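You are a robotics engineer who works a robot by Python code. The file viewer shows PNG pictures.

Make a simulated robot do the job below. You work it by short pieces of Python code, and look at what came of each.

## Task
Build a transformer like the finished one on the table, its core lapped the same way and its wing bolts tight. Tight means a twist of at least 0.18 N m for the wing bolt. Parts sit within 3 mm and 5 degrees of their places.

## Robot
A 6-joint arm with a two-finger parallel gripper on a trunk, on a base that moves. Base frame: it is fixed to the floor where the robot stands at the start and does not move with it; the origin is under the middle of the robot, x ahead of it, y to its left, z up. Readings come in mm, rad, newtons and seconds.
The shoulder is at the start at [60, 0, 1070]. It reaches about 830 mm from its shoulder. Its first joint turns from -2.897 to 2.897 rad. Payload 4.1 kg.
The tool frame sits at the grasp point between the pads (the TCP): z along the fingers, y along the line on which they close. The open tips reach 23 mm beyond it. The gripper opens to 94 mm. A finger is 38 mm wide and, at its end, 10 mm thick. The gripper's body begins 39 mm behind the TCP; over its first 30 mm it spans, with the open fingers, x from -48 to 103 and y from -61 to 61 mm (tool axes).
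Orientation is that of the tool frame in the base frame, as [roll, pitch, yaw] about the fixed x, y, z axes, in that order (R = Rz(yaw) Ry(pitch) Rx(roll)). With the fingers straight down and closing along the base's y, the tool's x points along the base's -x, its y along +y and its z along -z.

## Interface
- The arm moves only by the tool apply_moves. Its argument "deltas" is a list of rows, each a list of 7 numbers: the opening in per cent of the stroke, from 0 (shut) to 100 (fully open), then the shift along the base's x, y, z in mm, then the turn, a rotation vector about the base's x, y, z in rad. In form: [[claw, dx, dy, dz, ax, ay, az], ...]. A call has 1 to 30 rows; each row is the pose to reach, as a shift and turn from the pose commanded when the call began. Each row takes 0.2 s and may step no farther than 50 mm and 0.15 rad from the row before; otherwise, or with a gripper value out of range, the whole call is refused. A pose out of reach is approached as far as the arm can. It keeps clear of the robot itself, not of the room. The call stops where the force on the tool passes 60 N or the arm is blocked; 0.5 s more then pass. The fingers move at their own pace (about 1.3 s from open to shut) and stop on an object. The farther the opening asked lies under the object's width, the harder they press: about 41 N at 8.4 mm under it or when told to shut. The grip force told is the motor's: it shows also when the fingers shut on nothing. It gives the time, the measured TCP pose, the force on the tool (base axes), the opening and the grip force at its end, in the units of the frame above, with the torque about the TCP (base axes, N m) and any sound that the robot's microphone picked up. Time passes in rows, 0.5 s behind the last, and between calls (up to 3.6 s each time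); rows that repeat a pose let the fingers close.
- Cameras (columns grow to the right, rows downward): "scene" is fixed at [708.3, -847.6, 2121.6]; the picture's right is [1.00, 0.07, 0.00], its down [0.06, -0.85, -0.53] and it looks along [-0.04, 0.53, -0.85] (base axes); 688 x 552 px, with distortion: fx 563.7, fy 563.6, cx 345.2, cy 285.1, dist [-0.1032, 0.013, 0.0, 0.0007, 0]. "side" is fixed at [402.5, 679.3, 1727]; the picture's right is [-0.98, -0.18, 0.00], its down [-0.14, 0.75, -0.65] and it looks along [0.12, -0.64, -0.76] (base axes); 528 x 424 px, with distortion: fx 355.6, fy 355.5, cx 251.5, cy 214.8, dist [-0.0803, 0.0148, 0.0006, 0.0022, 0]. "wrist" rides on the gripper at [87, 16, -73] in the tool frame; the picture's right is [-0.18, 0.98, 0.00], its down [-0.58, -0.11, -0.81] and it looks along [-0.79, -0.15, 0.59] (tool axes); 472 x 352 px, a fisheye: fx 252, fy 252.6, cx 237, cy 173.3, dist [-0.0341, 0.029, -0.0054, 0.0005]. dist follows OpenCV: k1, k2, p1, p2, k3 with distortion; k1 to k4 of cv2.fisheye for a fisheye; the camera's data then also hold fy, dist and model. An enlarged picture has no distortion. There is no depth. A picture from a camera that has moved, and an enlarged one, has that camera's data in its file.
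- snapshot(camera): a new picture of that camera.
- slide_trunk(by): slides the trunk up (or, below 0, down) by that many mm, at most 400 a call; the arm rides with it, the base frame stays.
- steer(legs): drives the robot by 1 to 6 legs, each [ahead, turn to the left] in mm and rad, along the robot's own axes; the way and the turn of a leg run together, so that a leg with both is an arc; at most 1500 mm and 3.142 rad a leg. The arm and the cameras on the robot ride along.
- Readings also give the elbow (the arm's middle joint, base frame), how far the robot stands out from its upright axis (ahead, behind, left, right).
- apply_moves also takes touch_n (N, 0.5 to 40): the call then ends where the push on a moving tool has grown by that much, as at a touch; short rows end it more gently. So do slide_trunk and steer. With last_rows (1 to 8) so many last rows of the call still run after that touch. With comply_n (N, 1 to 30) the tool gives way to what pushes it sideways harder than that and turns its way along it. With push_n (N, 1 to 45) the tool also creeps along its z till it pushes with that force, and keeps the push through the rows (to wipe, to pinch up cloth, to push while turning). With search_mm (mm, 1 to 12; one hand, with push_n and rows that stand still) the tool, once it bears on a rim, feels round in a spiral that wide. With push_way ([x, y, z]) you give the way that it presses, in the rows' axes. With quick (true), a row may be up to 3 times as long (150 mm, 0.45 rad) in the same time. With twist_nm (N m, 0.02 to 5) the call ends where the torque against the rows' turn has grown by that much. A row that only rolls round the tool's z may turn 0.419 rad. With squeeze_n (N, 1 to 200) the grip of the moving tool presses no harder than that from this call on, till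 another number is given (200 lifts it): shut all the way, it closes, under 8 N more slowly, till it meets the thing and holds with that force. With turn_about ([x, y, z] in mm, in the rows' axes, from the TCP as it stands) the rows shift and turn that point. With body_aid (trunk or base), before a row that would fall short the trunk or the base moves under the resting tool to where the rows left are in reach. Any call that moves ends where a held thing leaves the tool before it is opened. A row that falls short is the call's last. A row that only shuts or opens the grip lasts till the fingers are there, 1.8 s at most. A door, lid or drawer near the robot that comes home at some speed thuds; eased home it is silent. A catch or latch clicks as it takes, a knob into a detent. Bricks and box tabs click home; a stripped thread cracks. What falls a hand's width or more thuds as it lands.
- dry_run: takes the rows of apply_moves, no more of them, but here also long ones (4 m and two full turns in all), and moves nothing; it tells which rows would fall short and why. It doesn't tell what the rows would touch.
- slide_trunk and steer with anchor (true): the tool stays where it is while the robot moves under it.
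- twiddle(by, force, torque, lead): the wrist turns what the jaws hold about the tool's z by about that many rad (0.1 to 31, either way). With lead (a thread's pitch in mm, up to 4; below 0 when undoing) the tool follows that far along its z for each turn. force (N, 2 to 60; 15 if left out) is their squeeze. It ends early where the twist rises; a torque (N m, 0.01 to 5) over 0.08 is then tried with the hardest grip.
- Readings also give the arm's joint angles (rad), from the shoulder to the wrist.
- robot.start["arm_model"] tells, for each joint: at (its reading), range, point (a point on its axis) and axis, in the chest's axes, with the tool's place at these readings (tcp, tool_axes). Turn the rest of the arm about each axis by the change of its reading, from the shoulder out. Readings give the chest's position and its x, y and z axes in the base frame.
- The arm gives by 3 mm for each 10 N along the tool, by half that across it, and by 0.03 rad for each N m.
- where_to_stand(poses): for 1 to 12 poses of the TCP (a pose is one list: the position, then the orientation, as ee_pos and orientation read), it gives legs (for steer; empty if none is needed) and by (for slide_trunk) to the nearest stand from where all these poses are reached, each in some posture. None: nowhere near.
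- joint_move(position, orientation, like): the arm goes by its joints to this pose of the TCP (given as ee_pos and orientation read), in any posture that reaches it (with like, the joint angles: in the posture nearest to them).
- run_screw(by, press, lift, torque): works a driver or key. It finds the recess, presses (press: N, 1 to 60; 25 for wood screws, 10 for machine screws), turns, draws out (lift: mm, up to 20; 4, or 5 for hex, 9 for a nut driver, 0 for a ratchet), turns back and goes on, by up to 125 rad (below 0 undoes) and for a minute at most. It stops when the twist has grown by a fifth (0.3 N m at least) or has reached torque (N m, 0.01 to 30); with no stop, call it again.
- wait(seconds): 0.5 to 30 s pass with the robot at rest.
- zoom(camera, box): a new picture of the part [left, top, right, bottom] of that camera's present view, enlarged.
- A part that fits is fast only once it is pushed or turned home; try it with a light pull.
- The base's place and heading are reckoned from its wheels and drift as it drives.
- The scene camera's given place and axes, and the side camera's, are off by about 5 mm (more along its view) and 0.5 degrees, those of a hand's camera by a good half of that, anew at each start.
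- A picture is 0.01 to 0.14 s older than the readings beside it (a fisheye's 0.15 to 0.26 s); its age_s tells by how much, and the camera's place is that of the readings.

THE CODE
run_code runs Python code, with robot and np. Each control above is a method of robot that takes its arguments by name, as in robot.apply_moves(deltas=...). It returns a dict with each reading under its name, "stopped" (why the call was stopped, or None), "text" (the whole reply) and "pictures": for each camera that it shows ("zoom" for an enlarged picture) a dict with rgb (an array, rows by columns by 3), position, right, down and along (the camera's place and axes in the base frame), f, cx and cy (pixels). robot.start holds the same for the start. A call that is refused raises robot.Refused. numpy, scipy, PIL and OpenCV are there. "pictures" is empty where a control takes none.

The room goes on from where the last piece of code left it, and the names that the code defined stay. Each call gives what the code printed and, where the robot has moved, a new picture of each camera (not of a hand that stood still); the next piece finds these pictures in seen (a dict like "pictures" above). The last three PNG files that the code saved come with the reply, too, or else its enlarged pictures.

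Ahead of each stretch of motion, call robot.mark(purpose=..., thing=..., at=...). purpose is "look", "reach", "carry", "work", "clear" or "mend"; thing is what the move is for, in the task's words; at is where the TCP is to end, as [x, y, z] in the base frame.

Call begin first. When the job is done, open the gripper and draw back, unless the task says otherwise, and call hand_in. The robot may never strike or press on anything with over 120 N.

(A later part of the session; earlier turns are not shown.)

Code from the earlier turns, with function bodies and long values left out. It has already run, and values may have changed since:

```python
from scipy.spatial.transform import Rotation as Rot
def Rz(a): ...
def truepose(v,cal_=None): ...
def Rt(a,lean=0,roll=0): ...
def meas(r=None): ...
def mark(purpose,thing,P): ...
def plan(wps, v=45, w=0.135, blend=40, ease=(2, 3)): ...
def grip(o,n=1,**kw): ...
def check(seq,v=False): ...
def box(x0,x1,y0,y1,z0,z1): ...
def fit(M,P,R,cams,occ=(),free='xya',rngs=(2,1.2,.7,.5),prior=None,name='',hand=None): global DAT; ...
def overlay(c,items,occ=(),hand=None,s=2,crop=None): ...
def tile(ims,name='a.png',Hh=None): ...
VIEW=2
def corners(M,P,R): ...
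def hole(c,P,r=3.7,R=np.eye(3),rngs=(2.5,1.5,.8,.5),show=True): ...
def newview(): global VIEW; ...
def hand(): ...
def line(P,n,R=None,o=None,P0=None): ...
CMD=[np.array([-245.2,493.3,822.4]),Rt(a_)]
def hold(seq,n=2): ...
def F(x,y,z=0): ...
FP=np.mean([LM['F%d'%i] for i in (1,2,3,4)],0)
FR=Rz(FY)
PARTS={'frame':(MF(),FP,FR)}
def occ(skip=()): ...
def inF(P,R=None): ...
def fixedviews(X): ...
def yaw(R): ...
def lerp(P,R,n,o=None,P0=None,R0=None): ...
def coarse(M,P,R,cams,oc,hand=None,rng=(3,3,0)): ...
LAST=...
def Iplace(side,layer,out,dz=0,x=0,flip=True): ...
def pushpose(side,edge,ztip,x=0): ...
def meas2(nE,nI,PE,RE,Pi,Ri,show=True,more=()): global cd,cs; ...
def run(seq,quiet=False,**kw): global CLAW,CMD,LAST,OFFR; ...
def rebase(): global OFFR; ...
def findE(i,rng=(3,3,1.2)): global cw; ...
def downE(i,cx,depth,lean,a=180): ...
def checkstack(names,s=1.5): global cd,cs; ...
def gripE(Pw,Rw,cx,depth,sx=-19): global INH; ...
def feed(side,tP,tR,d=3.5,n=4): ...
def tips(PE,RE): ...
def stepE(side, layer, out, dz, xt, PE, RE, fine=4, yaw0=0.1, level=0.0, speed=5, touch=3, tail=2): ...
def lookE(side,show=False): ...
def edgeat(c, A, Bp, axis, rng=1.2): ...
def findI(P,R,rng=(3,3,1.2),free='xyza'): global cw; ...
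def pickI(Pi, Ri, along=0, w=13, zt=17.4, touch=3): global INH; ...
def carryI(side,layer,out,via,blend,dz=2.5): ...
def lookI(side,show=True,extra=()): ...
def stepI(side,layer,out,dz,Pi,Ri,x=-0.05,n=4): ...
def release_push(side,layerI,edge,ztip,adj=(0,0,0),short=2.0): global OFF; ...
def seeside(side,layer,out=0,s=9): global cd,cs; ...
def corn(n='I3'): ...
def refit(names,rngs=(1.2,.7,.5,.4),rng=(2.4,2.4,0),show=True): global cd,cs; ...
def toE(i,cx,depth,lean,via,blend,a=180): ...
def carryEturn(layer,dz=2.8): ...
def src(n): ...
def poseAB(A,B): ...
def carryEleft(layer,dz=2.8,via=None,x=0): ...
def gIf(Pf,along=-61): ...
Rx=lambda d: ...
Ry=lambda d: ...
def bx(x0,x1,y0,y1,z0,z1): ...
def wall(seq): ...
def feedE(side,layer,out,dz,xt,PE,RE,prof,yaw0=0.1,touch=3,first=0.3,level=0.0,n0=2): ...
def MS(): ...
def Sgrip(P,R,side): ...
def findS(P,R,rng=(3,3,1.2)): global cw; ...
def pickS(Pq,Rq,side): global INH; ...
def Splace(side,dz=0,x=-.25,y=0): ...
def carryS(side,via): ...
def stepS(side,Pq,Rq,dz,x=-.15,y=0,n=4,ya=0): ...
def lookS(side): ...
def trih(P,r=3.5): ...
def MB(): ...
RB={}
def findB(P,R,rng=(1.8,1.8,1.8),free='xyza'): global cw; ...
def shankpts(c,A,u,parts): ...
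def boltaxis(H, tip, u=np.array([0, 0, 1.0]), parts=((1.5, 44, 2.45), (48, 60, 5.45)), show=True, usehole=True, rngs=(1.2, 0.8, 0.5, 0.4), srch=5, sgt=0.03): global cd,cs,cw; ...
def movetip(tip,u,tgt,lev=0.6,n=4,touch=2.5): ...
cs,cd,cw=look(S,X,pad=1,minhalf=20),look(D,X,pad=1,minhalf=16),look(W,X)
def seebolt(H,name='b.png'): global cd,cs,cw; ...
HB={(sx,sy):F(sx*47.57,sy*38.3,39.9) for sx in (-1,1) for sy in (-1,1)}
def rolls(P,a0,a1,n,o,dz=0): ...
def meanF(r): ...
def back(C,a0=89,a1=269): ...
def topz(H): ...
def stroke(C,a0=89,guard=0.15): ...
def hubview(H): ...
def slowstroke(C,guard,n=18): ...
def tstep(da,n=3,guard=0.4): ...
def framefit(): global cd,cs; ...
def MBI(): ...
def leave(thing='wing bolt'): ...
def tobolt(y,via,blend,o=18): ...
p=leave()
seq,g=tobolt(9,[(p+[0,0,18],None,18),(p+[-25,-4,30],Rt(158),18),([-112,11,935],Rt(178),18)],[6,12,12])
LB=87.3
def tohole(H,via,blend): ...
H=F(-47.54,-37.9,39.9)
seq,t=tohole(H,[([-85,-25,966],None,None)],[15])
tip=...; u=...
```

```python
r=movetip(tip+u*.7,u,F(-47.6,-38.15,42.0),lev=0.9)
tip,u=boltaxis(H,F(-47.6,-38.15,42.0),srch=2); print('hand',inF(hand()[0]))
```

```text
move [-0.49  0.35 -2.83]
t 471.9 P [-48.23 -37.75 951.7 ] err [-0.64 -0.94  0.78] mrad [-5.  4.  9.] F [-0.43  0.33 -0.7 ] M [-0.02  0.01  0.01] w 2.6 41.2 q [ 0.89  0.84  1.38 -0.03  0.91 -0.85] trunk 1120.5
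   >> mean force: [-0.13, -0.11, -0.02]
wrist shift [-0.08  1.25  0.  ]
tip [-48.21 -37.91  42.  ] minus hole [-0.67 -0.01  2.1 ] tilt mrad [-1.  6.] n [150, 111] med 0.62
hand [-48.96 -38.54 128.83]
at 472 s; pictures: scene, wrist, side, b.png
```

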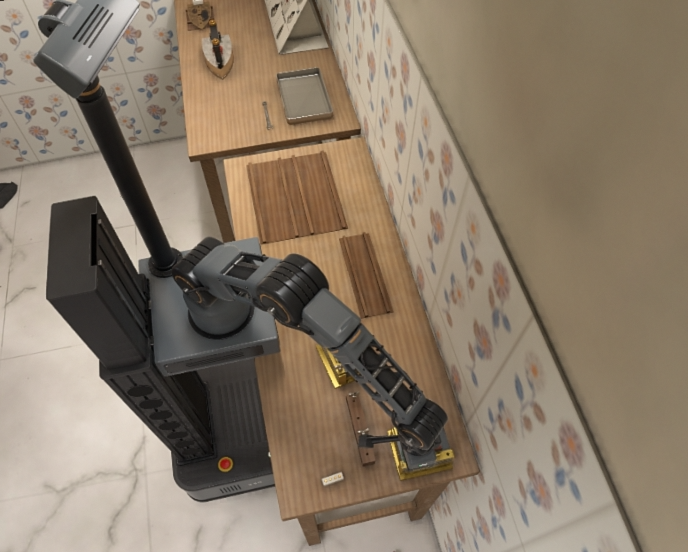

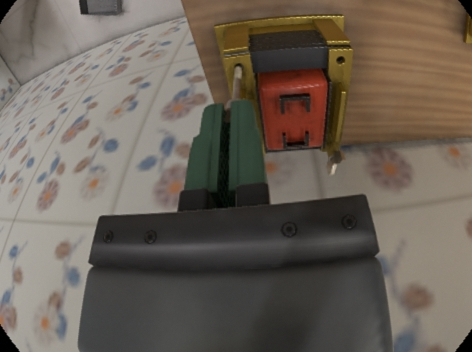

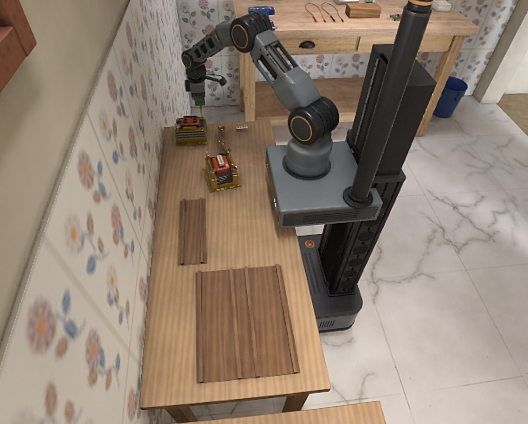

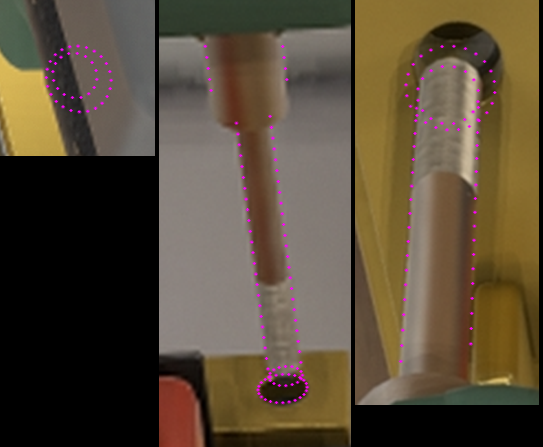

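```python
def insert(d,ztip=42.0):
    p=CMD[0]+FR@np.r_[d,-.6]; a=p+[0,0,-9]; b=p+[0,0,-(ztip-3.5)]
    r=run(line(p,1)+line(a,4,P0=p)+line(b,7,P0=a)+line(b+[0,0,-6],6,P0=b),touch_n=3); newview(); print('hand',inF(hand()[0])); return r
r=insert([.45,.25]); seebolt(HB[-1,-1])
```

```text
t 476.1 P [-47.37 -36.54 908.2 ] err [-0.23  0.03  0.96] mrad [1. 2. 9.] F [-0.4  -1.03  1.3 ] M [ 0.13 -0.03  0.05] w 2.6 40.9 q [ 0.89  0.92  1.37 -0.03  0.84 -0.85] trunk 1120.5
   >> stopped in row 18: the force on the tool changed by as much as was asked; the commanded pose now lies on the row's line, as far along as the tool got
STOPPED, cmd [-47.14 -36.57 907.24]
hand [-48.39 -37.41  85.64]
at 476 s; pictures: scene, wrist, side, b.png
```

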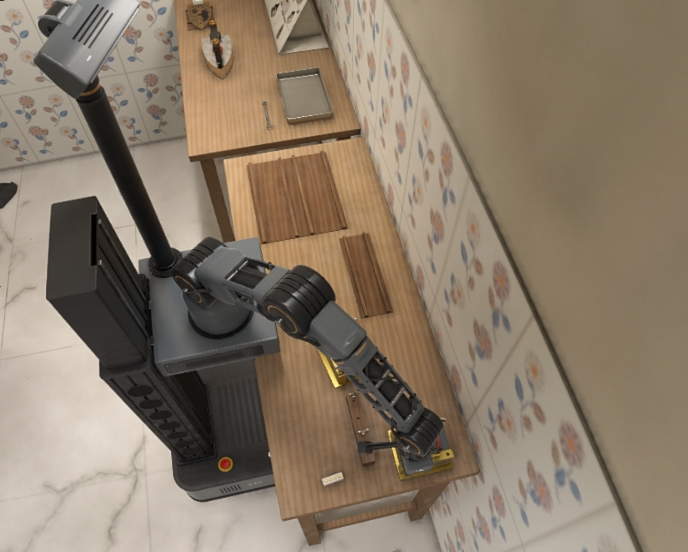

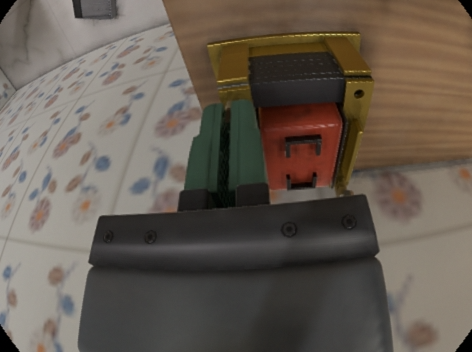

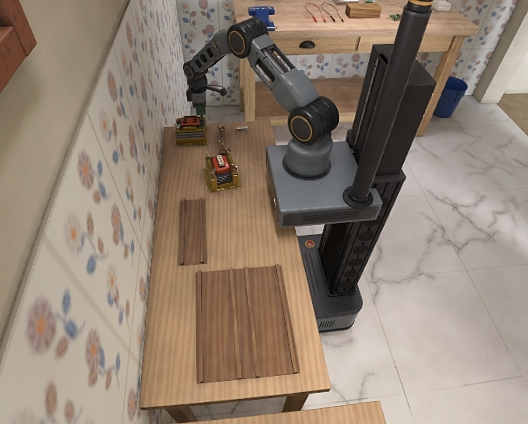

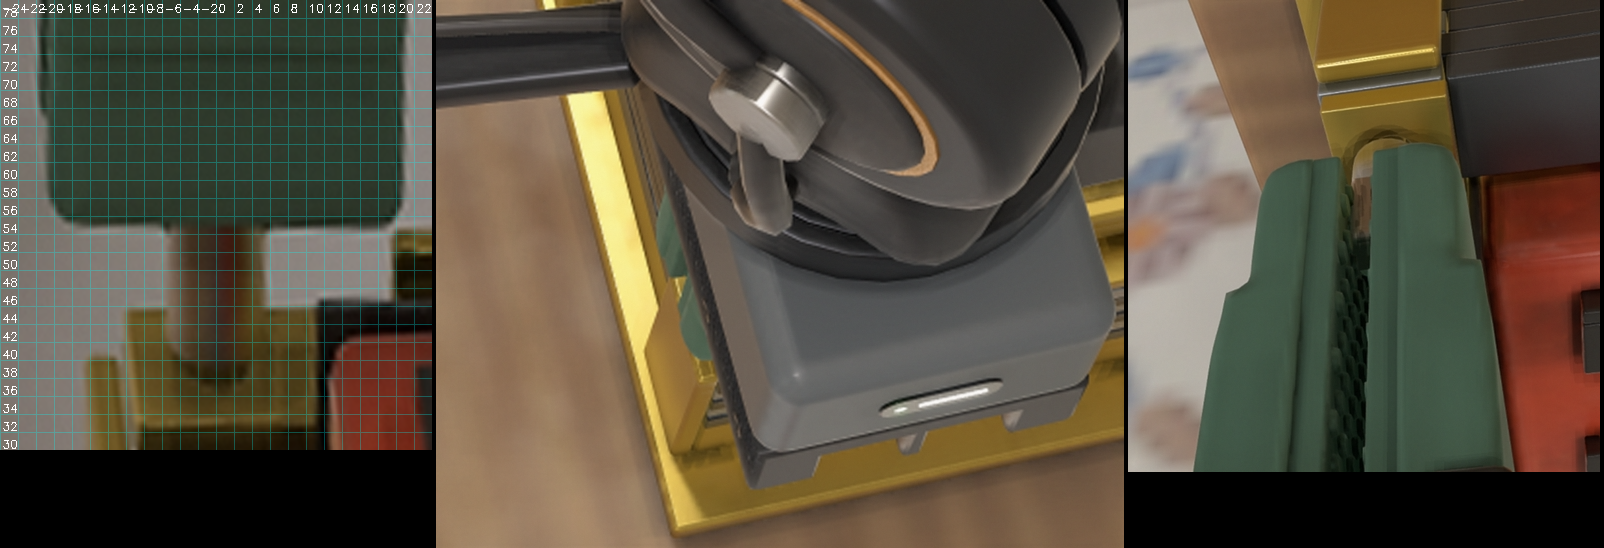

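```python
def startbolt(H,r):
    p=CMD[0].copy(); R0_=CMD[1].copy(); mark('work','wing bolt',H+[0,0,43]); f=meanF(r); d=np.r_[np.clip(f[:2]*.13,-.5,.5),-.8]
    da=(yaw(R0_)%360)-89
    seq=[(p+d*min(1,(i+1)/2)+[0,0,-.3*(i+1)/11],Rz(-da*(i+1)/11)@R0_,0) for i in range(11)]
    r=run(hold(seq),twist_nm=0.15)
    if r['stopped']: return None
    f=meanF(r); grip(34,quiet=True); C=CMD[0]+np.r_[np.clip(f[:2]*.15,-.8,.8),0]+CMD[1][:,2]*[16,16,0]+[0,0,.3]
    run(hold([(C,Rt(89),34)]+rolls(C,89,269,8,34),1)); newview()
    Ph,Rh=truepose(VIEW); Pb,Rb=findB(H+[-1,0,34.6],Rz(89),rng=(2.4,2.4,1.8)); print('in hand',(Pb-Ph)@Rh,'frame',inF(Pb),'hand',inF(Ph))
    tile([overlay(cw,[(MB(),Pb,Rb)],hand=hand(),s=1.0),hubview(H)],'b.png'); return Pb-Ph
d=startbolt(HB[-1,-1],r)
```

```text
t 478.7 P [-48.27 -38.26 909.8 ] err [-1.08 -1.56  3.66] mrad [-1. -3.  4.] F [-1.67 -5.45  0.9 ] M [-0.05 -0.06  0.06] w 2.6 41.2 q [ 0.89  0.94  1.33 -0.02  0.89  0.72] trunk 1120.4
   >> mean force: [-0.07, -5.83, -0.15]
t 483.0 P [-48.55 -37.77 909.7 ] err [-0.68 -0.34  3.26] mrad [ 1. -2.  7.] F [ 1.11 -0.84  0.1 ] M [0.01 0.02 0.  ] w 33.5 0.1 q [ 0.9   0.93  1.36  0.01  0.86 -2.45] trunk 1120.5
bolt wrist P [-48.13 -37.21 899.34] rpy [ 0.    0.   89.45] n [143] med 0.69
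in hand [0.05 0.44 9.88] frame [-49.15 -38.47  76.18] hand [-48.73 -38.43  86.06]
at 483 s; pictures: scene, wrist, side, b.png
```

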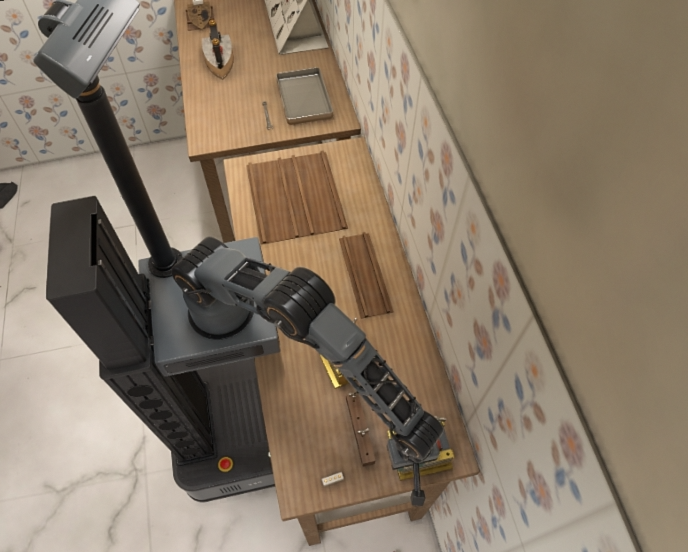

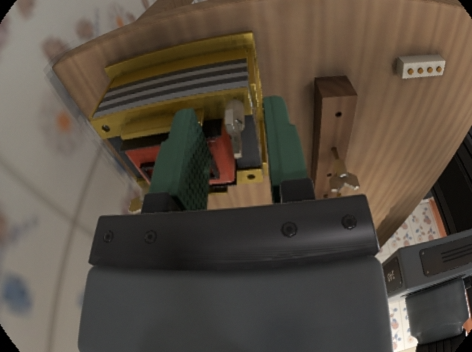

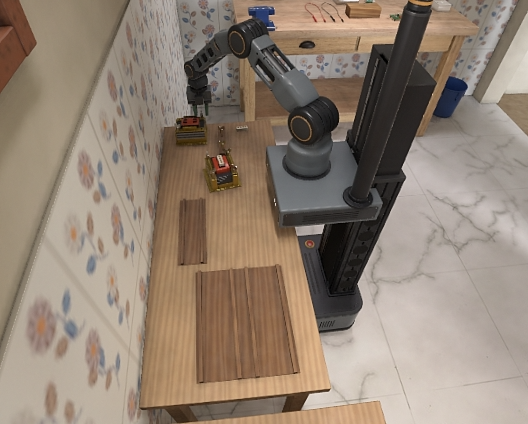

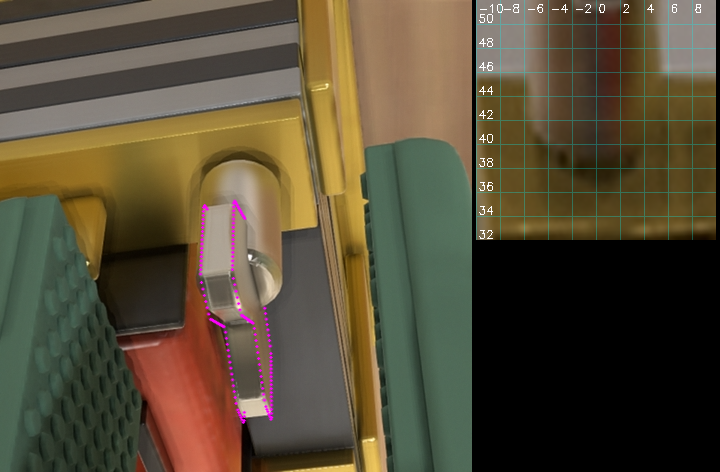

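```python
def firststroke(C):
    r=run([(C,Rt(269),30)]+[(C,Rt(269),0)]*3,quiet=True); f1=meanF(r)
    r=run(hold(rolls(C,269,89,8,0,dz=-1.0)),twist_nm=0.15,quiet=True); f2=meanF(r)
    print('t %.1f'%r['time_s'],'grip',f1,'end',f2,'Mz',r['torque'][2],'w',r['width'],r['stopped'] and 'STOP')
    return r,C+np.array([np.clip(.13*(f1[0]+f2[0])/2,-.7,.7),np.clip(.13*f2[1],-.8,.8),0])
H=HB[-1,-1]; ims=[hubview(H)]
r,C=firststroke(CMD[0]+[0,.4,1.0]); ims.append(hubview(H))
for k in range(2):
    if r['stopped']: break
    C[2]-=.5; r,C=stroke(C); ims.append(hubview(H))
tile(ims,'b.png'); print(meas(r)[0],C)
```

```text
t 486.3 grip [-1.05  0.09 -0.31] end [-0.52 -0.79  2.35] Mz 0.02 w 2.7 None
t 492.5 grip [-1.06  0.58 -0.24] end [ 1.01 -3.47  0.17] Mz 0.01 w 3.0 None
t 499.3 grip [ 1.03 -0.33  0.03] end [ 0.31 -2.08  0.63] Mz 0.03 w 2.6 None
[-47.75 -37.89 907.7 ] [-47.92 -37.51 906.44]
at 499 s; pictures: scene, wrist, side, b.png
```

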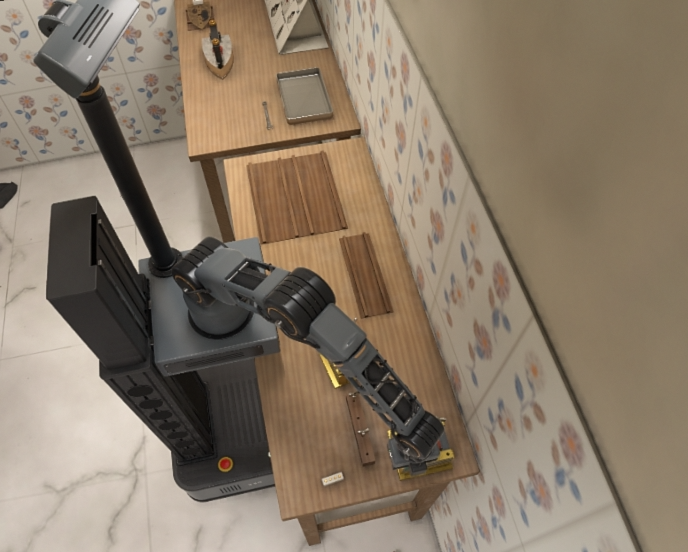

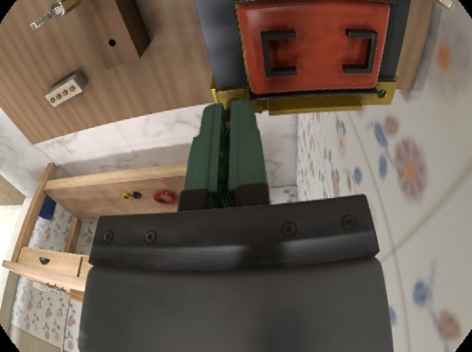

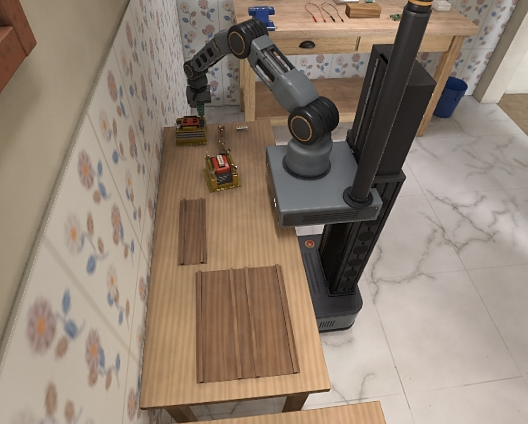

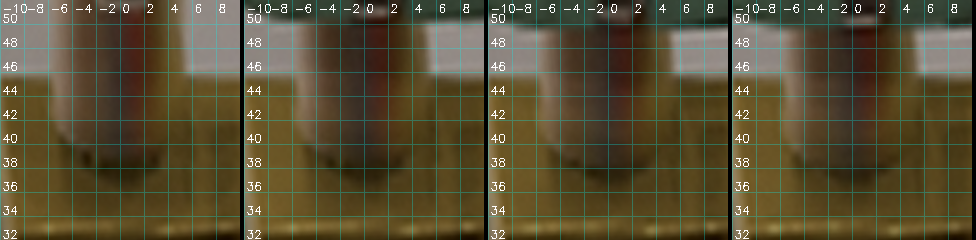

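```python
def rundown(C,zmin,nmax=7):
    for k in range(nmax):
        C[2]=max(C[2]-.5,zmin); r,C=stroke(C,guard=0.12)
        if r['stopped']: break
    return r,C
r,C=rundown(C,905.0,6)
tile([hubview(H)],'b.png'); print('a',yaw(meas(r)[1])%360,r['torque'])
```

```text
t 505.7 grip [ 1.1  -0.38 -0.33] end [ 0.31 -2.71  0.28] Mz 0.0 w 2.8 None
t 512.2 grip [-0.24  0.15 -0.11] end [0.18 0.18 0.65] Mz 0.05 w 3.0 None
t 518.3 grip [-1.24  0.17  0.06] end [ 0.76 -0.51  0.46] Mz 0.01 w 2.8 None
t 524.7 grip [-1.72  0.37 -0.19] end [-2.56  0.8  -0.27] Mz 0.04 w 2.8 None
t 530.7 P [-48.37 -36.78 906.4 ] err [-0.06  0.81  1.19] mrad [0. 0. 0.] F [1.13 0.3  0.8 ] M [-0.03 -0.05 -0.11] w 2.7 41.2 q [ 0.9   0.93  1.37 -0.01  0.84 -0.94] trunk 1120.5
   >> stopped in row 5: the torque grew by the amount asked; the commanded pose is now the measured one
STOPPED, cmd [-48.31 -37.59 905.21]
t 530.7 grip [-1.94  0.24  0.1 ] end [1.13 0.3  0.8 ] Mz -0.11 w 2.7 STOP
a 183.3099396087238 [-0.01, -0.06, -0.11]
at 531 s; pictures: scene, wrist, side, b.png
```

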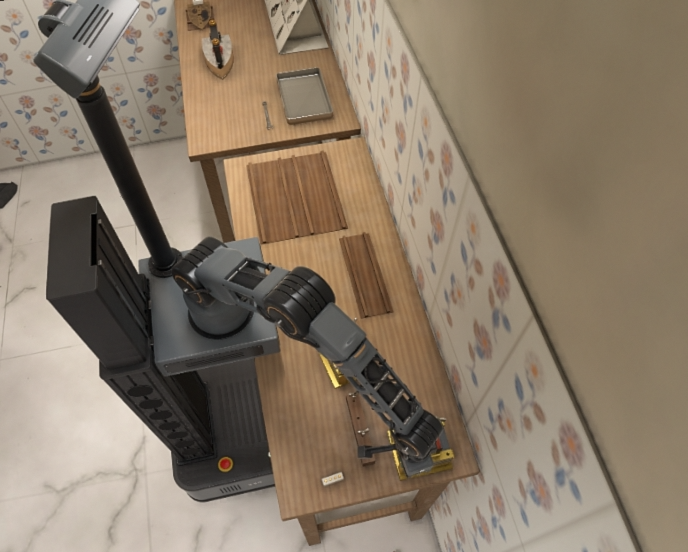

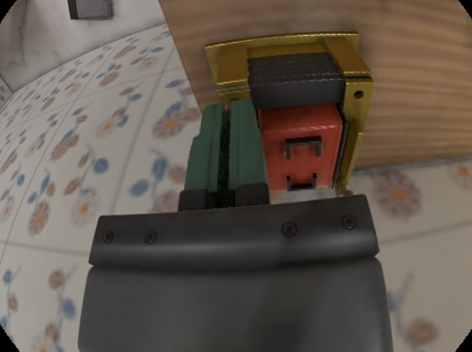

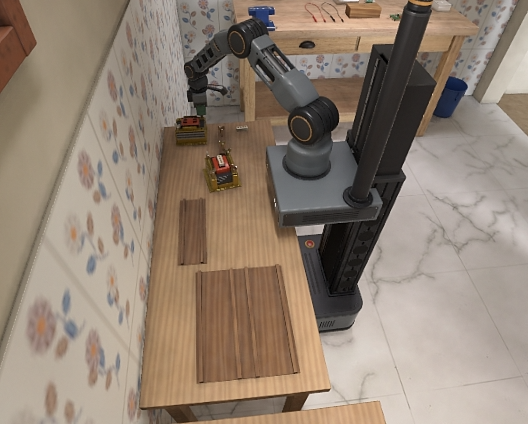

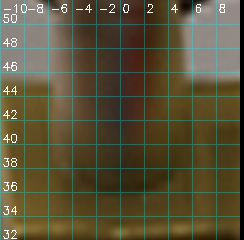

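```python
r=tstep(31,n=10,guard=0.48)
```

```text
a 153.0 cmd 152.3 M [-0.14, 0.06, 0.24] F [-0.3, -0.4, -0.6] w 2.7 None []
at 534 s; pictures: scene, wrist, side
```

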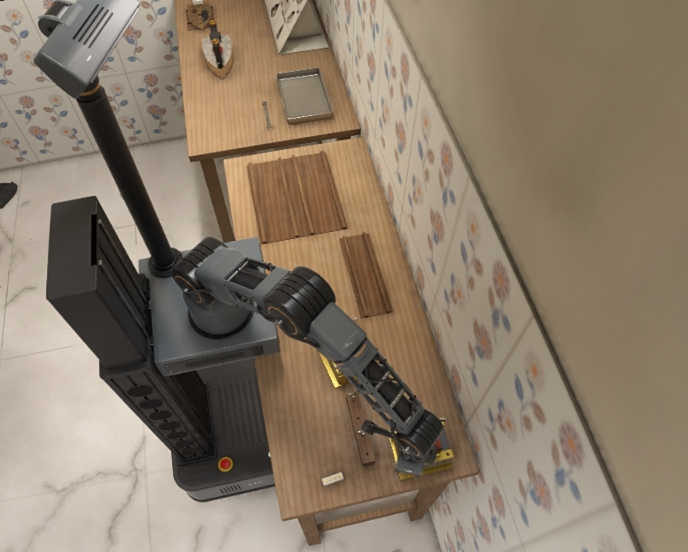

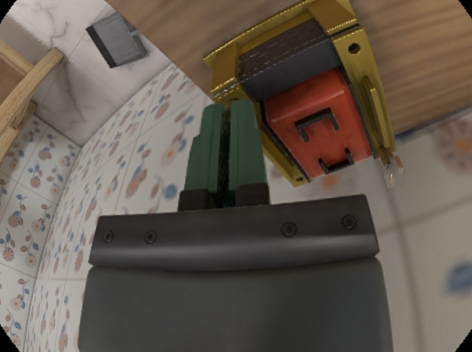

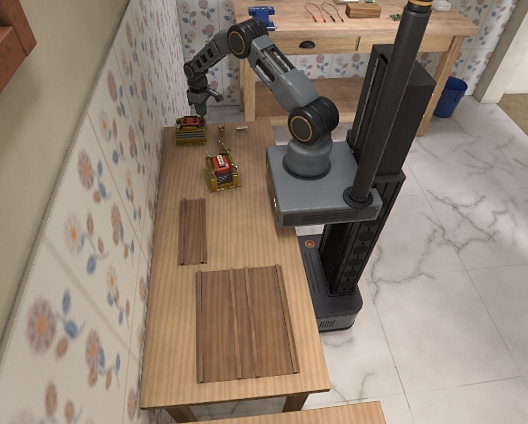

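```python
p=leave()
seq,g=tobolt(53,[(p+[0,0,18],None,18),(p+[-20,20,28],Rt(160),18),([-120,48,932],Rt(178),18)],[6,10,10])
if check(seq):
    run(seq[:2],quiet=True); mark('reach','wing bolt',g); r=run(seq[2:]); newview()
    Pb,Rb=findB(*RB[53],rng=(2.4,3,1.8)); Ph,Rh=truepose(VIEW); print('in hand',(Pb-Ph)@Rh)
    tile([overlay(cw,[(MB(),Pb,Rb)],hand=hand(),s=1.2)],'b.png')
```

```text
rows 10 wrist dist 433..550 ik err 0.0 margins [1.96 1.15 0.65 2.85 1.14 2.12] max dq [0.   0.09 0.15 0.01 0.07 0.13] end [ 0.9   0.7   0.    1.91  0.    0.54 -0.89]
t 538.0 P [-124.85   52.    888.8 ] err [ 0.05 -0.54  0.5 ] mrad [-3.  4.  2.] F [ 0.63  0.03 -0.4 ] M [ 0.01 -0.   -0.01] w 17.5 0.1 q [ 0.9   0.7   1.91 -0.01  0.54 -0.88] trunk 1120.5
   >> mean force: [-0.1, 0.14, -0.18]
bolt wrist P [-124.86   52.56  878.43] rpy [0.   0.   0.95] n [136] med 0.71
in hand [-0.14 -0.24 11.26]
at 538 s; pictures: scene, wrist, side, b.png
```

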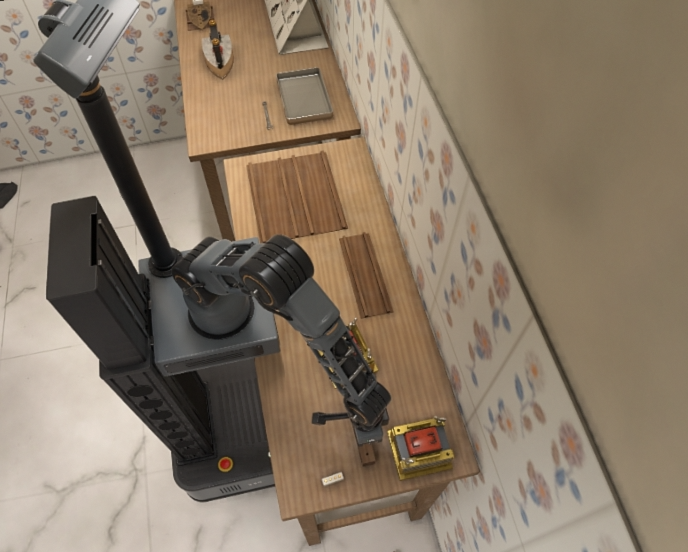

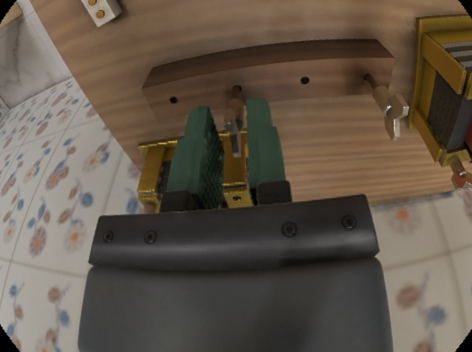

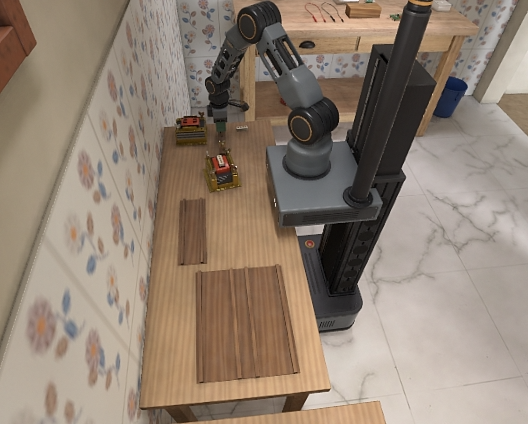

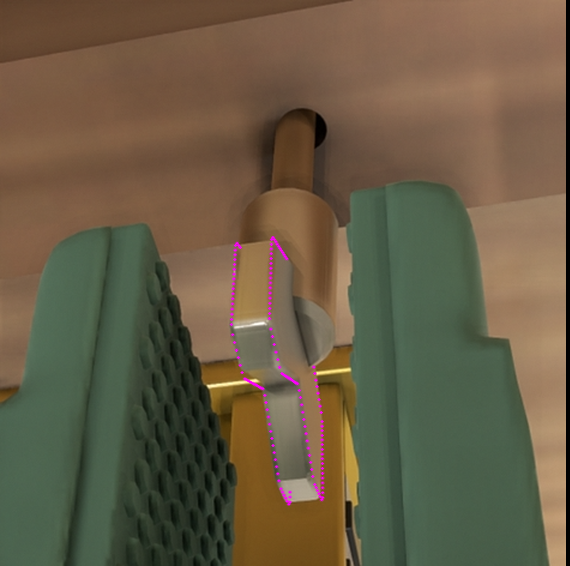

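```python
run(line(CMD[0]+[.1,.3,1.3],1,o=14),quiet=True); grip(0); print(LAST['width'])
def tohole(H,via,blend,up=9):
    p=CMD[0].copy(); R=Rot.from_rotvec([-.028,0,0]).as_matrix()@Rt(179); t=H+[0,0,3+LB]-[.6,.3,.6]
    return hold(plan([(p+[0,0,48],None,None)]+via+[(t+[0,0,up],R,None),(t,None,None)],v=40,blend=[12]+list(blend)+[6],ease=(3,4))),t
def boltaxis2(H,tip,strap,**k):
    # like boltaxis, with the wrist picture tied to the strap's outline
    global hole
    old=hole
    def h2(c,P,**kw):
        M,Ps,Rs=PARTS[strap]; Ph,Rh,w=hand(); oc=occ([strap])+[(Ph,Rh,[box(-4,4,-2,7,20,LB)])]
        P2=coarse(M,Ps,Rs,[c],oc,hand(),rng=(2.4,2.4,0)); P2,R2=fit(M,P2,Rs,[c],oc,free='xy',rngs=(.8,.5,.4),hand=hand(),name='strap wrist'); return P+P2-Ps
    hole=h2
    try: return boltaxis(H,tip,**k)
    finally: hole=old
PARTS['S2']=(MS(),F(.09,-37.96,39.85),FR@Rz(-.07)); PARTS['S1']=(MS(),F(.25,38.74,39.85),FR@Rz(-.05))
H=F(47.68,-38.0,39.9); seq,t=tohole(H,[([-80,30,978],None,None)],[18],up=24)
if 2<LAST['width']<6 and check(seq) and wall(seq)<125:
    mark('carry','wing bolt',t-[0,0,44]); run(seq); newview()
    tip,u=boltaxis2(H,np.r_[H[:2],hand()[0][2]-LB],'S2'); print('hand',inF(hand()[0]))
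```

```text
t 539.8 P [-125.68   52.03  890.5 ] err [-0.87 -0.81  0.9 ] mrad [ 2.  3. 10.] F [ 0.29  0.65 -1.1 ] M [ 0.09 -0.01  0.02] w 2.7 40.8 q [ 0.9   0.69  1.91 -0.    0.55 -0.89] trunk 1120.5
   >> mean force: [-0.16, 0.68, 0.02]
2.7
rows 13 wrist dist 433..613 ik err 0.0 margins [1.96 0.98 0.65 2.84 0.85 2.12] max dq [0.03 0.11 0.19 0.01 0.1  0.03] end [ 0.77  1.08  0.    0.93 -0.02  1.12 -0.73]
t 542.5 P [ 47.96 -38.46 953.1 ] err [-0.14 -0.02  0.35] mrad [5. 2. 2.] F [0.14 0.48 0.5 ] M [ 0.03 -0.02 -0.02] w 2.7 41.2 q [ 0.77  1.08  0.92 -0.02  1.14 -0.74] trunk 1120.5
   >> mean force: [0.1, 0.29, -0.61]
strap wrist P [ -1.08 -37.16 863.  ] rpy [ 0.   0.  -0.9] n [52] med 0.5
wrist shift [ 2.19 -0.26  0.  ]
tip [ 48.06 -39.97  43.95] minus hole [ 0.38 -1.97  4.05] tilt mrad [-5. 23.] n [9, 167, 103] med 0.66
hand [ 46.72 -38.22 131.25]
at 543 s; pictures: scene, wrist, side, b.png
```

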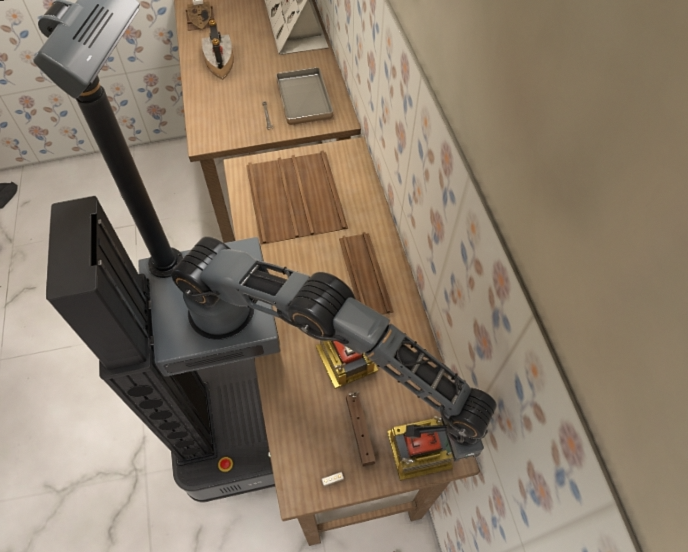

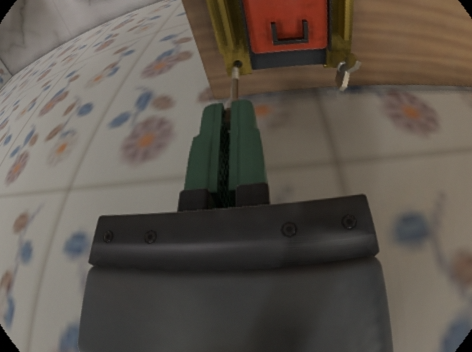

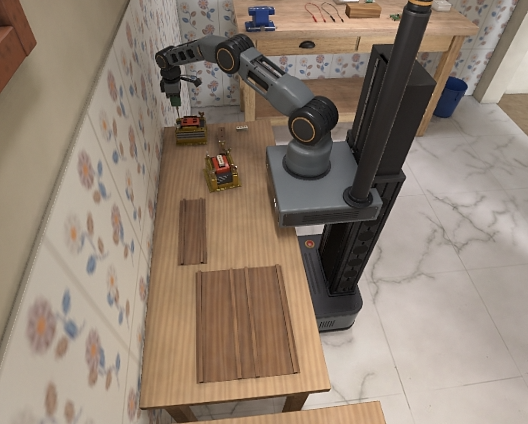

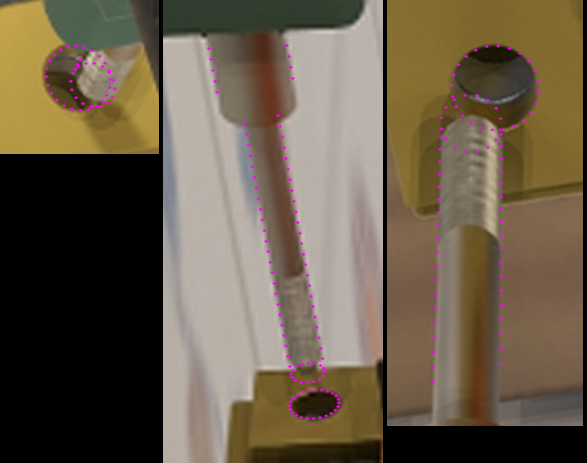

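```python
r=movetip(tip+u*2.3,u,F(47.5,-38.1,42.2),lev=0.9)
tip,u=boltaxis2(H,F(47.5,-38.1,42.2),'S2',srch=2); print('hand',inF(hand()[0]))
```

```text
move [-0.19  0.08 -4.03]
t 543.9 P [ 48.22 -37.91 950.  ] err [0.31 0.45 1.28] mrad [-1.  5.  1.] F [-0.71 -0.32 -1.  ] M [ 0.    0.   -0.02] w 2.7 40.7 q [ 0.78  1.09  0.9  -0.01  1.15 -0.74] trunk 1120.5
   >> mean force: [0.22, 0.03, -0.06]
strap wrist P [  0.17 -37.2  863.  ] rpy [ 0.   0.  -0.9] n [42] med 0.69
wrist shift [ 0.95 -0.21  0.  ]
tip [ 47.12 -38.33  42.2 ] minus hole [-0.56 -0.33  2.3 ] tilt mrad [1. 5.] n [149, 103] med 0.67
hand [ 46.78 -37.74 126.87]
at 544 s; pictures: scene, wrist, side, b.png
```

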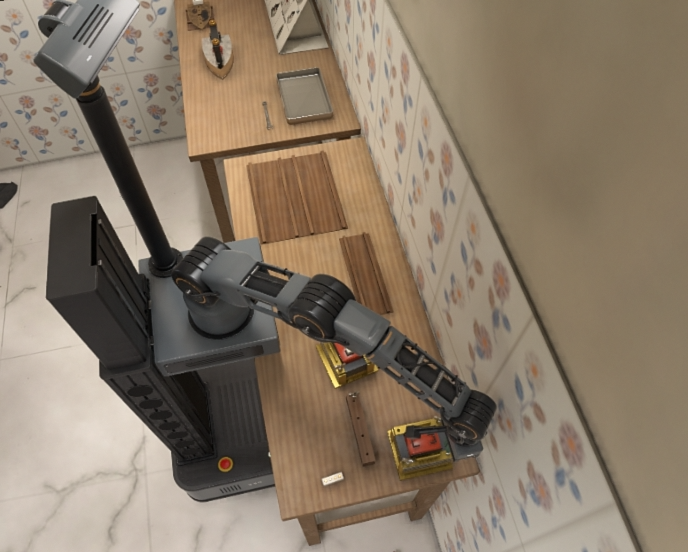

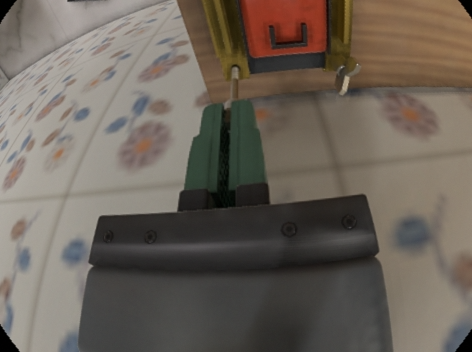

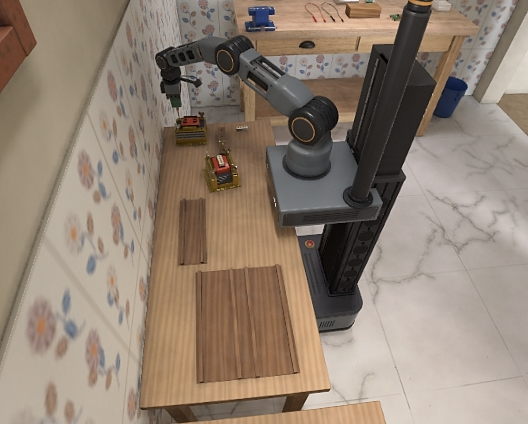

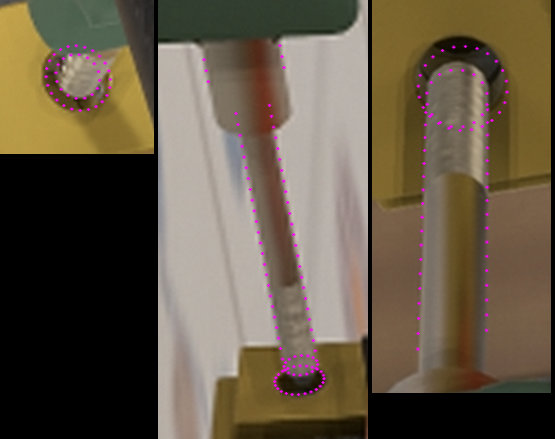

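```python
r=insert([.2,.1],ztip=41.7)
tile([hubview(HB[1,-1])],'a.png')
if r['stopped'] and hand()[0][2]-FP[2]<88.5: d=startbolt(HB[1,-1],r)
```

```text
t 547.7 P [ 48.16 -38.52 909.  ] err [ 0.04 -0.25  0.72] mrad [-1.  5.  3.] F [-1.28 -0.47 -0.2 ] M [0.04 0.02 0.  ] w 2.7 40.9 q [ 0.78  1.17  0.89 -0.01  1.09 -0.74] trunk 1120.5
   >> stopped in row 16: the force on the tool changed by as much as was asked; the commanded pose now lies on the row's line, as far along as the tool got
STOPPED, cmd [ 48.11 -38.27 908.28]
hand [ 47.27 -38.14  86.17]
t 550.3 P [ 46.84 -40.22 907.  ] err [-1.11 -1.89 -0.18] mrad [-1. -1.  9.] F [-3.42 -3.6   0.4 ] M [0.02 0.04 0.02] w 2.7 40.8 q [ 0.78  1.17  0.87 -0.    1.1   0.81] trunk 1120.5
   >> mean force: [-2.17, -4.61, 0.0]
t 554.0 P [ 48.53 -39.04 907.  ] err [ 1.2  -0.2  -0.48] mrad [-1.  7.  8.] F [-0.66  0.61 -0.3 ] M [ 0.04  0.01 -0.02] w 33.8 0.0 q [ 0.78  1.17  0.88 -0.    1.09 -2.33] trunk 1120.5
bolt wrist P [ 46.28 -36.15 896.28] rpy [ 0.    0.   88.73] n [90] med 0.81
in hand [-2.67  1.54 11.58] frame [ 45.24 -36.04  73.12] hand [ 46.87 -38.7   84.69]
at 554 s; pictures: scene, wrist, side, a.png, b.png
```

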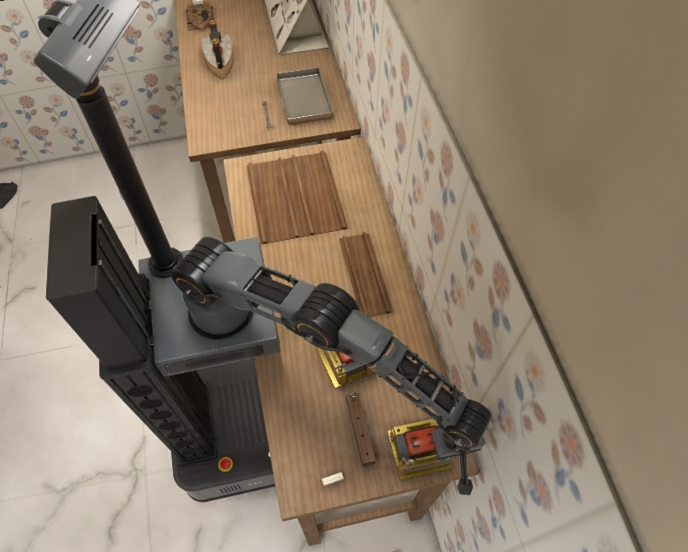

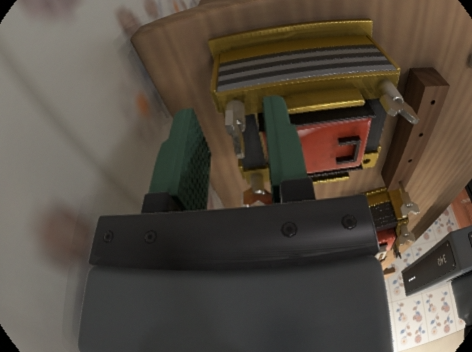

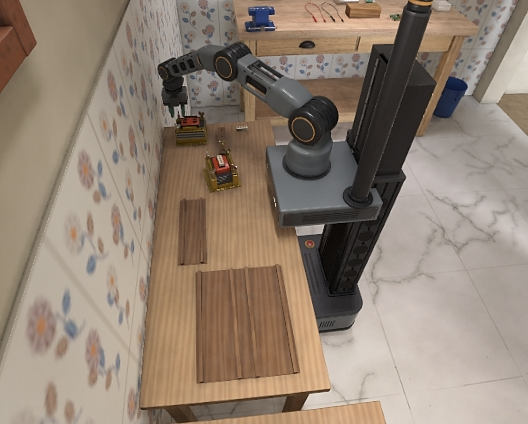

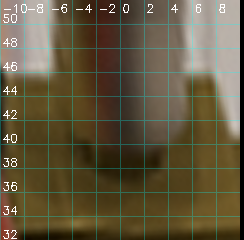

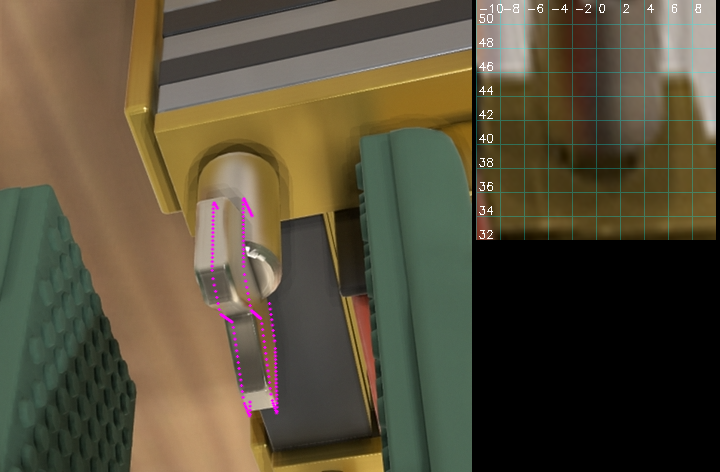

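```python
Ph,Rh=truepose(VIEW)
for y0 in (-.6,0,.5):
    Pb,Rb=findB(Ph+Rh@[.3,y0,10.3],Rz(89.5),rng=(.6,.6,.6)); print('in hand',(Pb-Ph)@Rh)
tile([overlay(cw,[(MB(),Pb,Rb)],hand=hand(),s=1.0)],'b.png')
```

```text
bolt wrist P [ 48.82 -32.75 890.41] rpy [ 0.    0.   90.89] n [101] med 0.63
in hand [-6.09 -1.   17.43]
bolt wrist P [ 46.79 -40.03 898.18] rpy [ 0.    0.   91.13] n [108] med 0.47
in hand [1.2  1.01 9.68]
bolt wrist P [ 46.8  -39.69 897.86] rpy [ 0.    0.   91.48] n [115] med 0.53
in hand [ 0.87  1.   10.  ]
at 554 s; pictures: b.png
```

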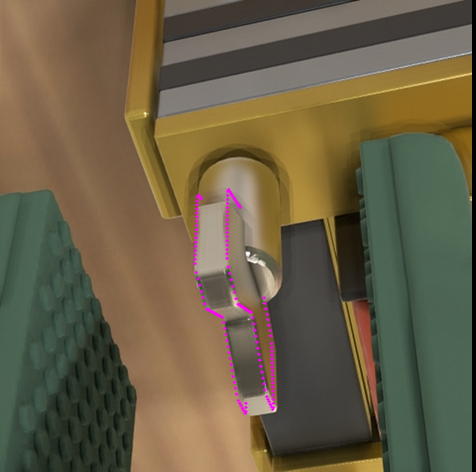

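```python
H=HB[1,-1]; ims=[hubview(H)]
r,C=firststroke(CMD[0]+[-.6,0,1.4]); ims.append(hubview(H))
if not r['stopped']:
    r,C=rundown(C,906.6,2); ims.append(hubview(H))
tile(ims,'b.png'); print(meas(r)[0],C)
```

```text
t 557.3 grip [ 0.29 -0.69 -0.45] end [-0.11 -0.05 -0.02] Mz -0.02 w 2.8 None
t 563.7 grip [1.13 0.13 0.07] end [ 2.99 -3.64  0.02] Mz -0.02 w 2.8 None
t 570.3 grip [-1.15  0.12 -0.06] end [ 0.48  0.38 -0.23] Mz 0.02 w 2.9 None
[ 46.84 -38.76 908.8 ] [ 46.87 -39.07 907.88]
at 570 s; pictures: scene, wrist, side, b.png
```

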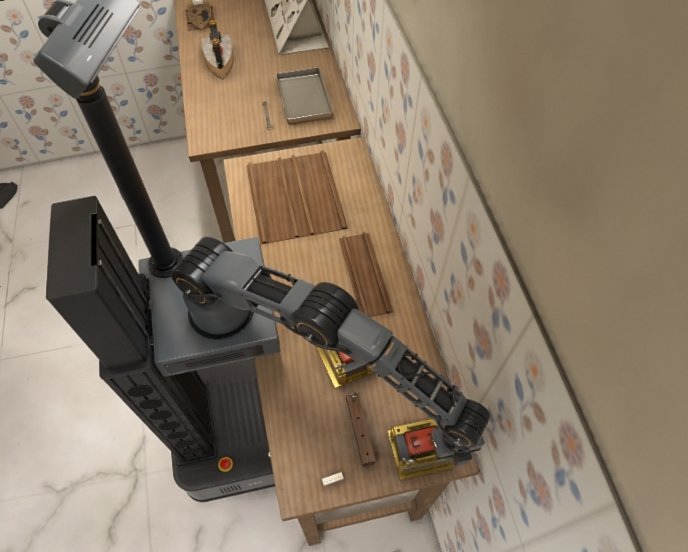

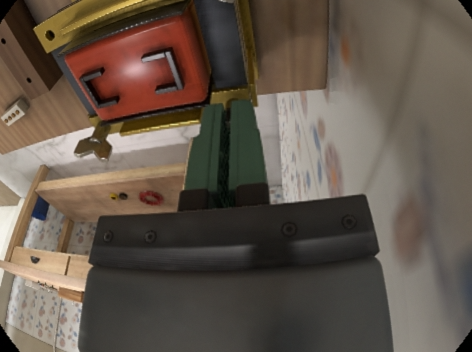

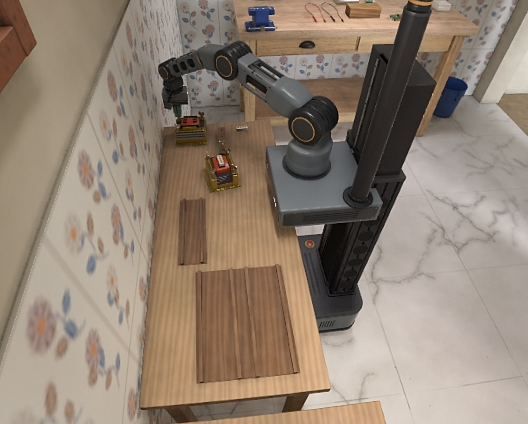

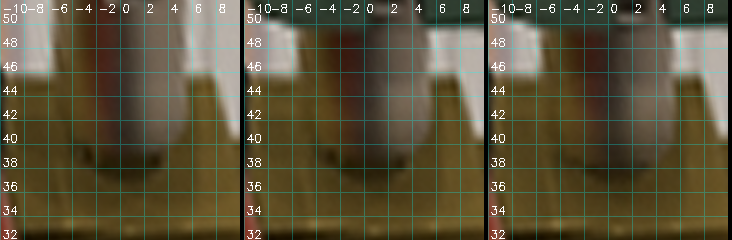

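```python
r,C=rundown(C,906.2,6)
a=yaw(meas(r)[1])%360; print('a',a,r['torque'])
if r['stopped'] and a>125: r=tstep(31,n=10,guard=0.48)
tile([hubview(H)],'b.png')
```

```text
t 576.5 grip [-0.74  0.18  1.61] end [0.58 0.33 0.22] Mz 0.03 w 2.9 None
t 582.9 grip [-1.15  0.42  0.15] end [-0.58 -0.67  0.12] Mz -0.01 w 2.7 None
t 589.1 grip [0.72 0.13 0.22] end [0.76 0.44 2.66] Mz 0.01 w 2.5 None
t 595.5 grip [ 0.05 -0.01 -0.14] end [0.07 0.67 0.28] Mz 0.02 w 2.6 None
t 601.3 P [ 46.62 -39.53 905.4 ] err [-0.31 -0.01 -0.1 ] mrad [0. 0. 0.] F [-0.01 -0.41  0.3 ] M [ 0.01  0.03 -0.12] w 2.7 40.3 q [ 0.78  1.17  0.89 -0.    1.08 -0.49] trunk 1120.5
   >> stopped in row 6: the torque grew by the amount asked; the commanded pose is now the measured one
STOPPED, cmd [ 46.92 -39.53 905.5 ]
t 601.3 grip [ 0.71  0.25 -0.15] end [-0.01 -0.41  0.3 ] Mz -0.12 w 2.7 STOP
a 164.34503658989357 [0.0, 0.03, -0.12]
a 134.4 cmd 133.3 M [-0.11, -0.05, 0.35] F [1.4, -1.3, -0.2] w 2.7 None []
at 606 s; pictures: scene, wrist, side, b.png
```

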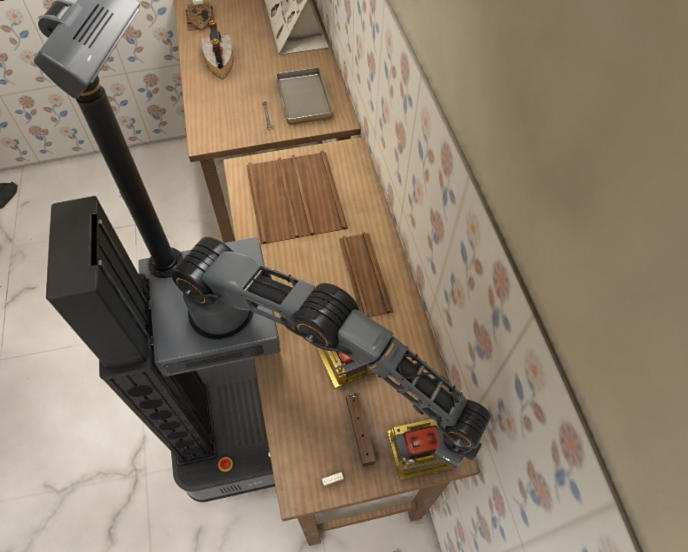

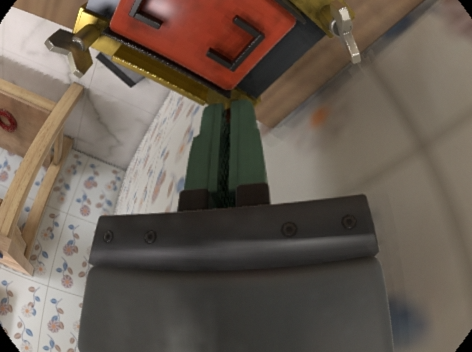

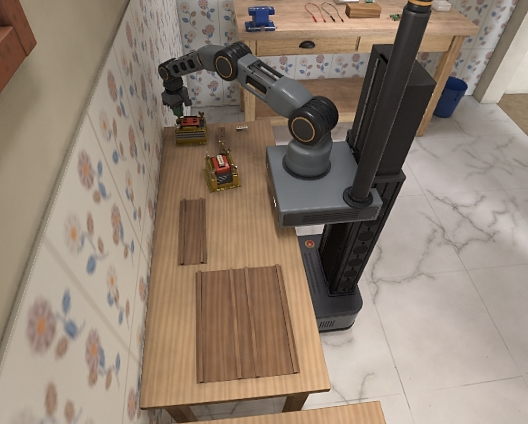

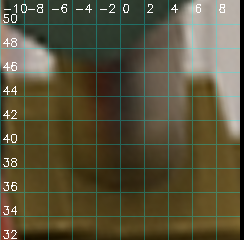

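```python
p=leave()
seq,g=tobolt(145,[(p+[0,0,19],None,18),(p+[-22,22,30],Rt(140),18),([-115,136,935],Rt(178),18)],[6,12,12])
if check(seq):
    run(seq[:2],quiet=True); mark('reach','wing bolt',g); r=run(seq[2:]); newview()
    Pb,Rb=findB(*RB[145],rng=(2.4,3,1.8)); Ph,Rh=truepose(VIEW); print('in hand',(Pb-Ph)@Rh)
    tile([overlay(cw,[(MB(),Pb,Rb)],hand=hand(),s=1.2)],'b.png')
    cs,cd=fixedviews(corners(*PARTS['frame'])); H=trih(F(-47.34,38.78,39.9)); print(inF(H)); tile([cs['rgb'],cd['rgb']])
```

```text
rows 13 wrist dist 367..617 ik err 0.0 margins [2.08 0.91 0.39 2.86 0.9  2.28] max dq [0.01 0.13 0.24 0.   0.11 0.12] end [ 0.74  0.58  0.    2.16 -0.    0.4  -0.72]
t 610.4 P [-125.83  145.56  888.6 ] err [-1.39  0.61  0.3 ] mrad [ 4. -1.  1.] F [-0.33  0.3  -0.3 ] M [-0.02 -0.04 -0.03] w 17.7 0.1 q [ 0.75  0.57  2.17  0.01  0.4  -0.74] trunk 1120.5
   >> mean force: [0.12, 0.16, 0.05]
bolt wrist P [-125.44  145.84  879.15] rpy [ 0.    0.   -0.17] n [142] med 0.78
in hand [-0.34  0.15 10.61]
[-47.32  39.15  39.69]
at 610 s; pictures: scene, wrist, side, b.png, a.png
```

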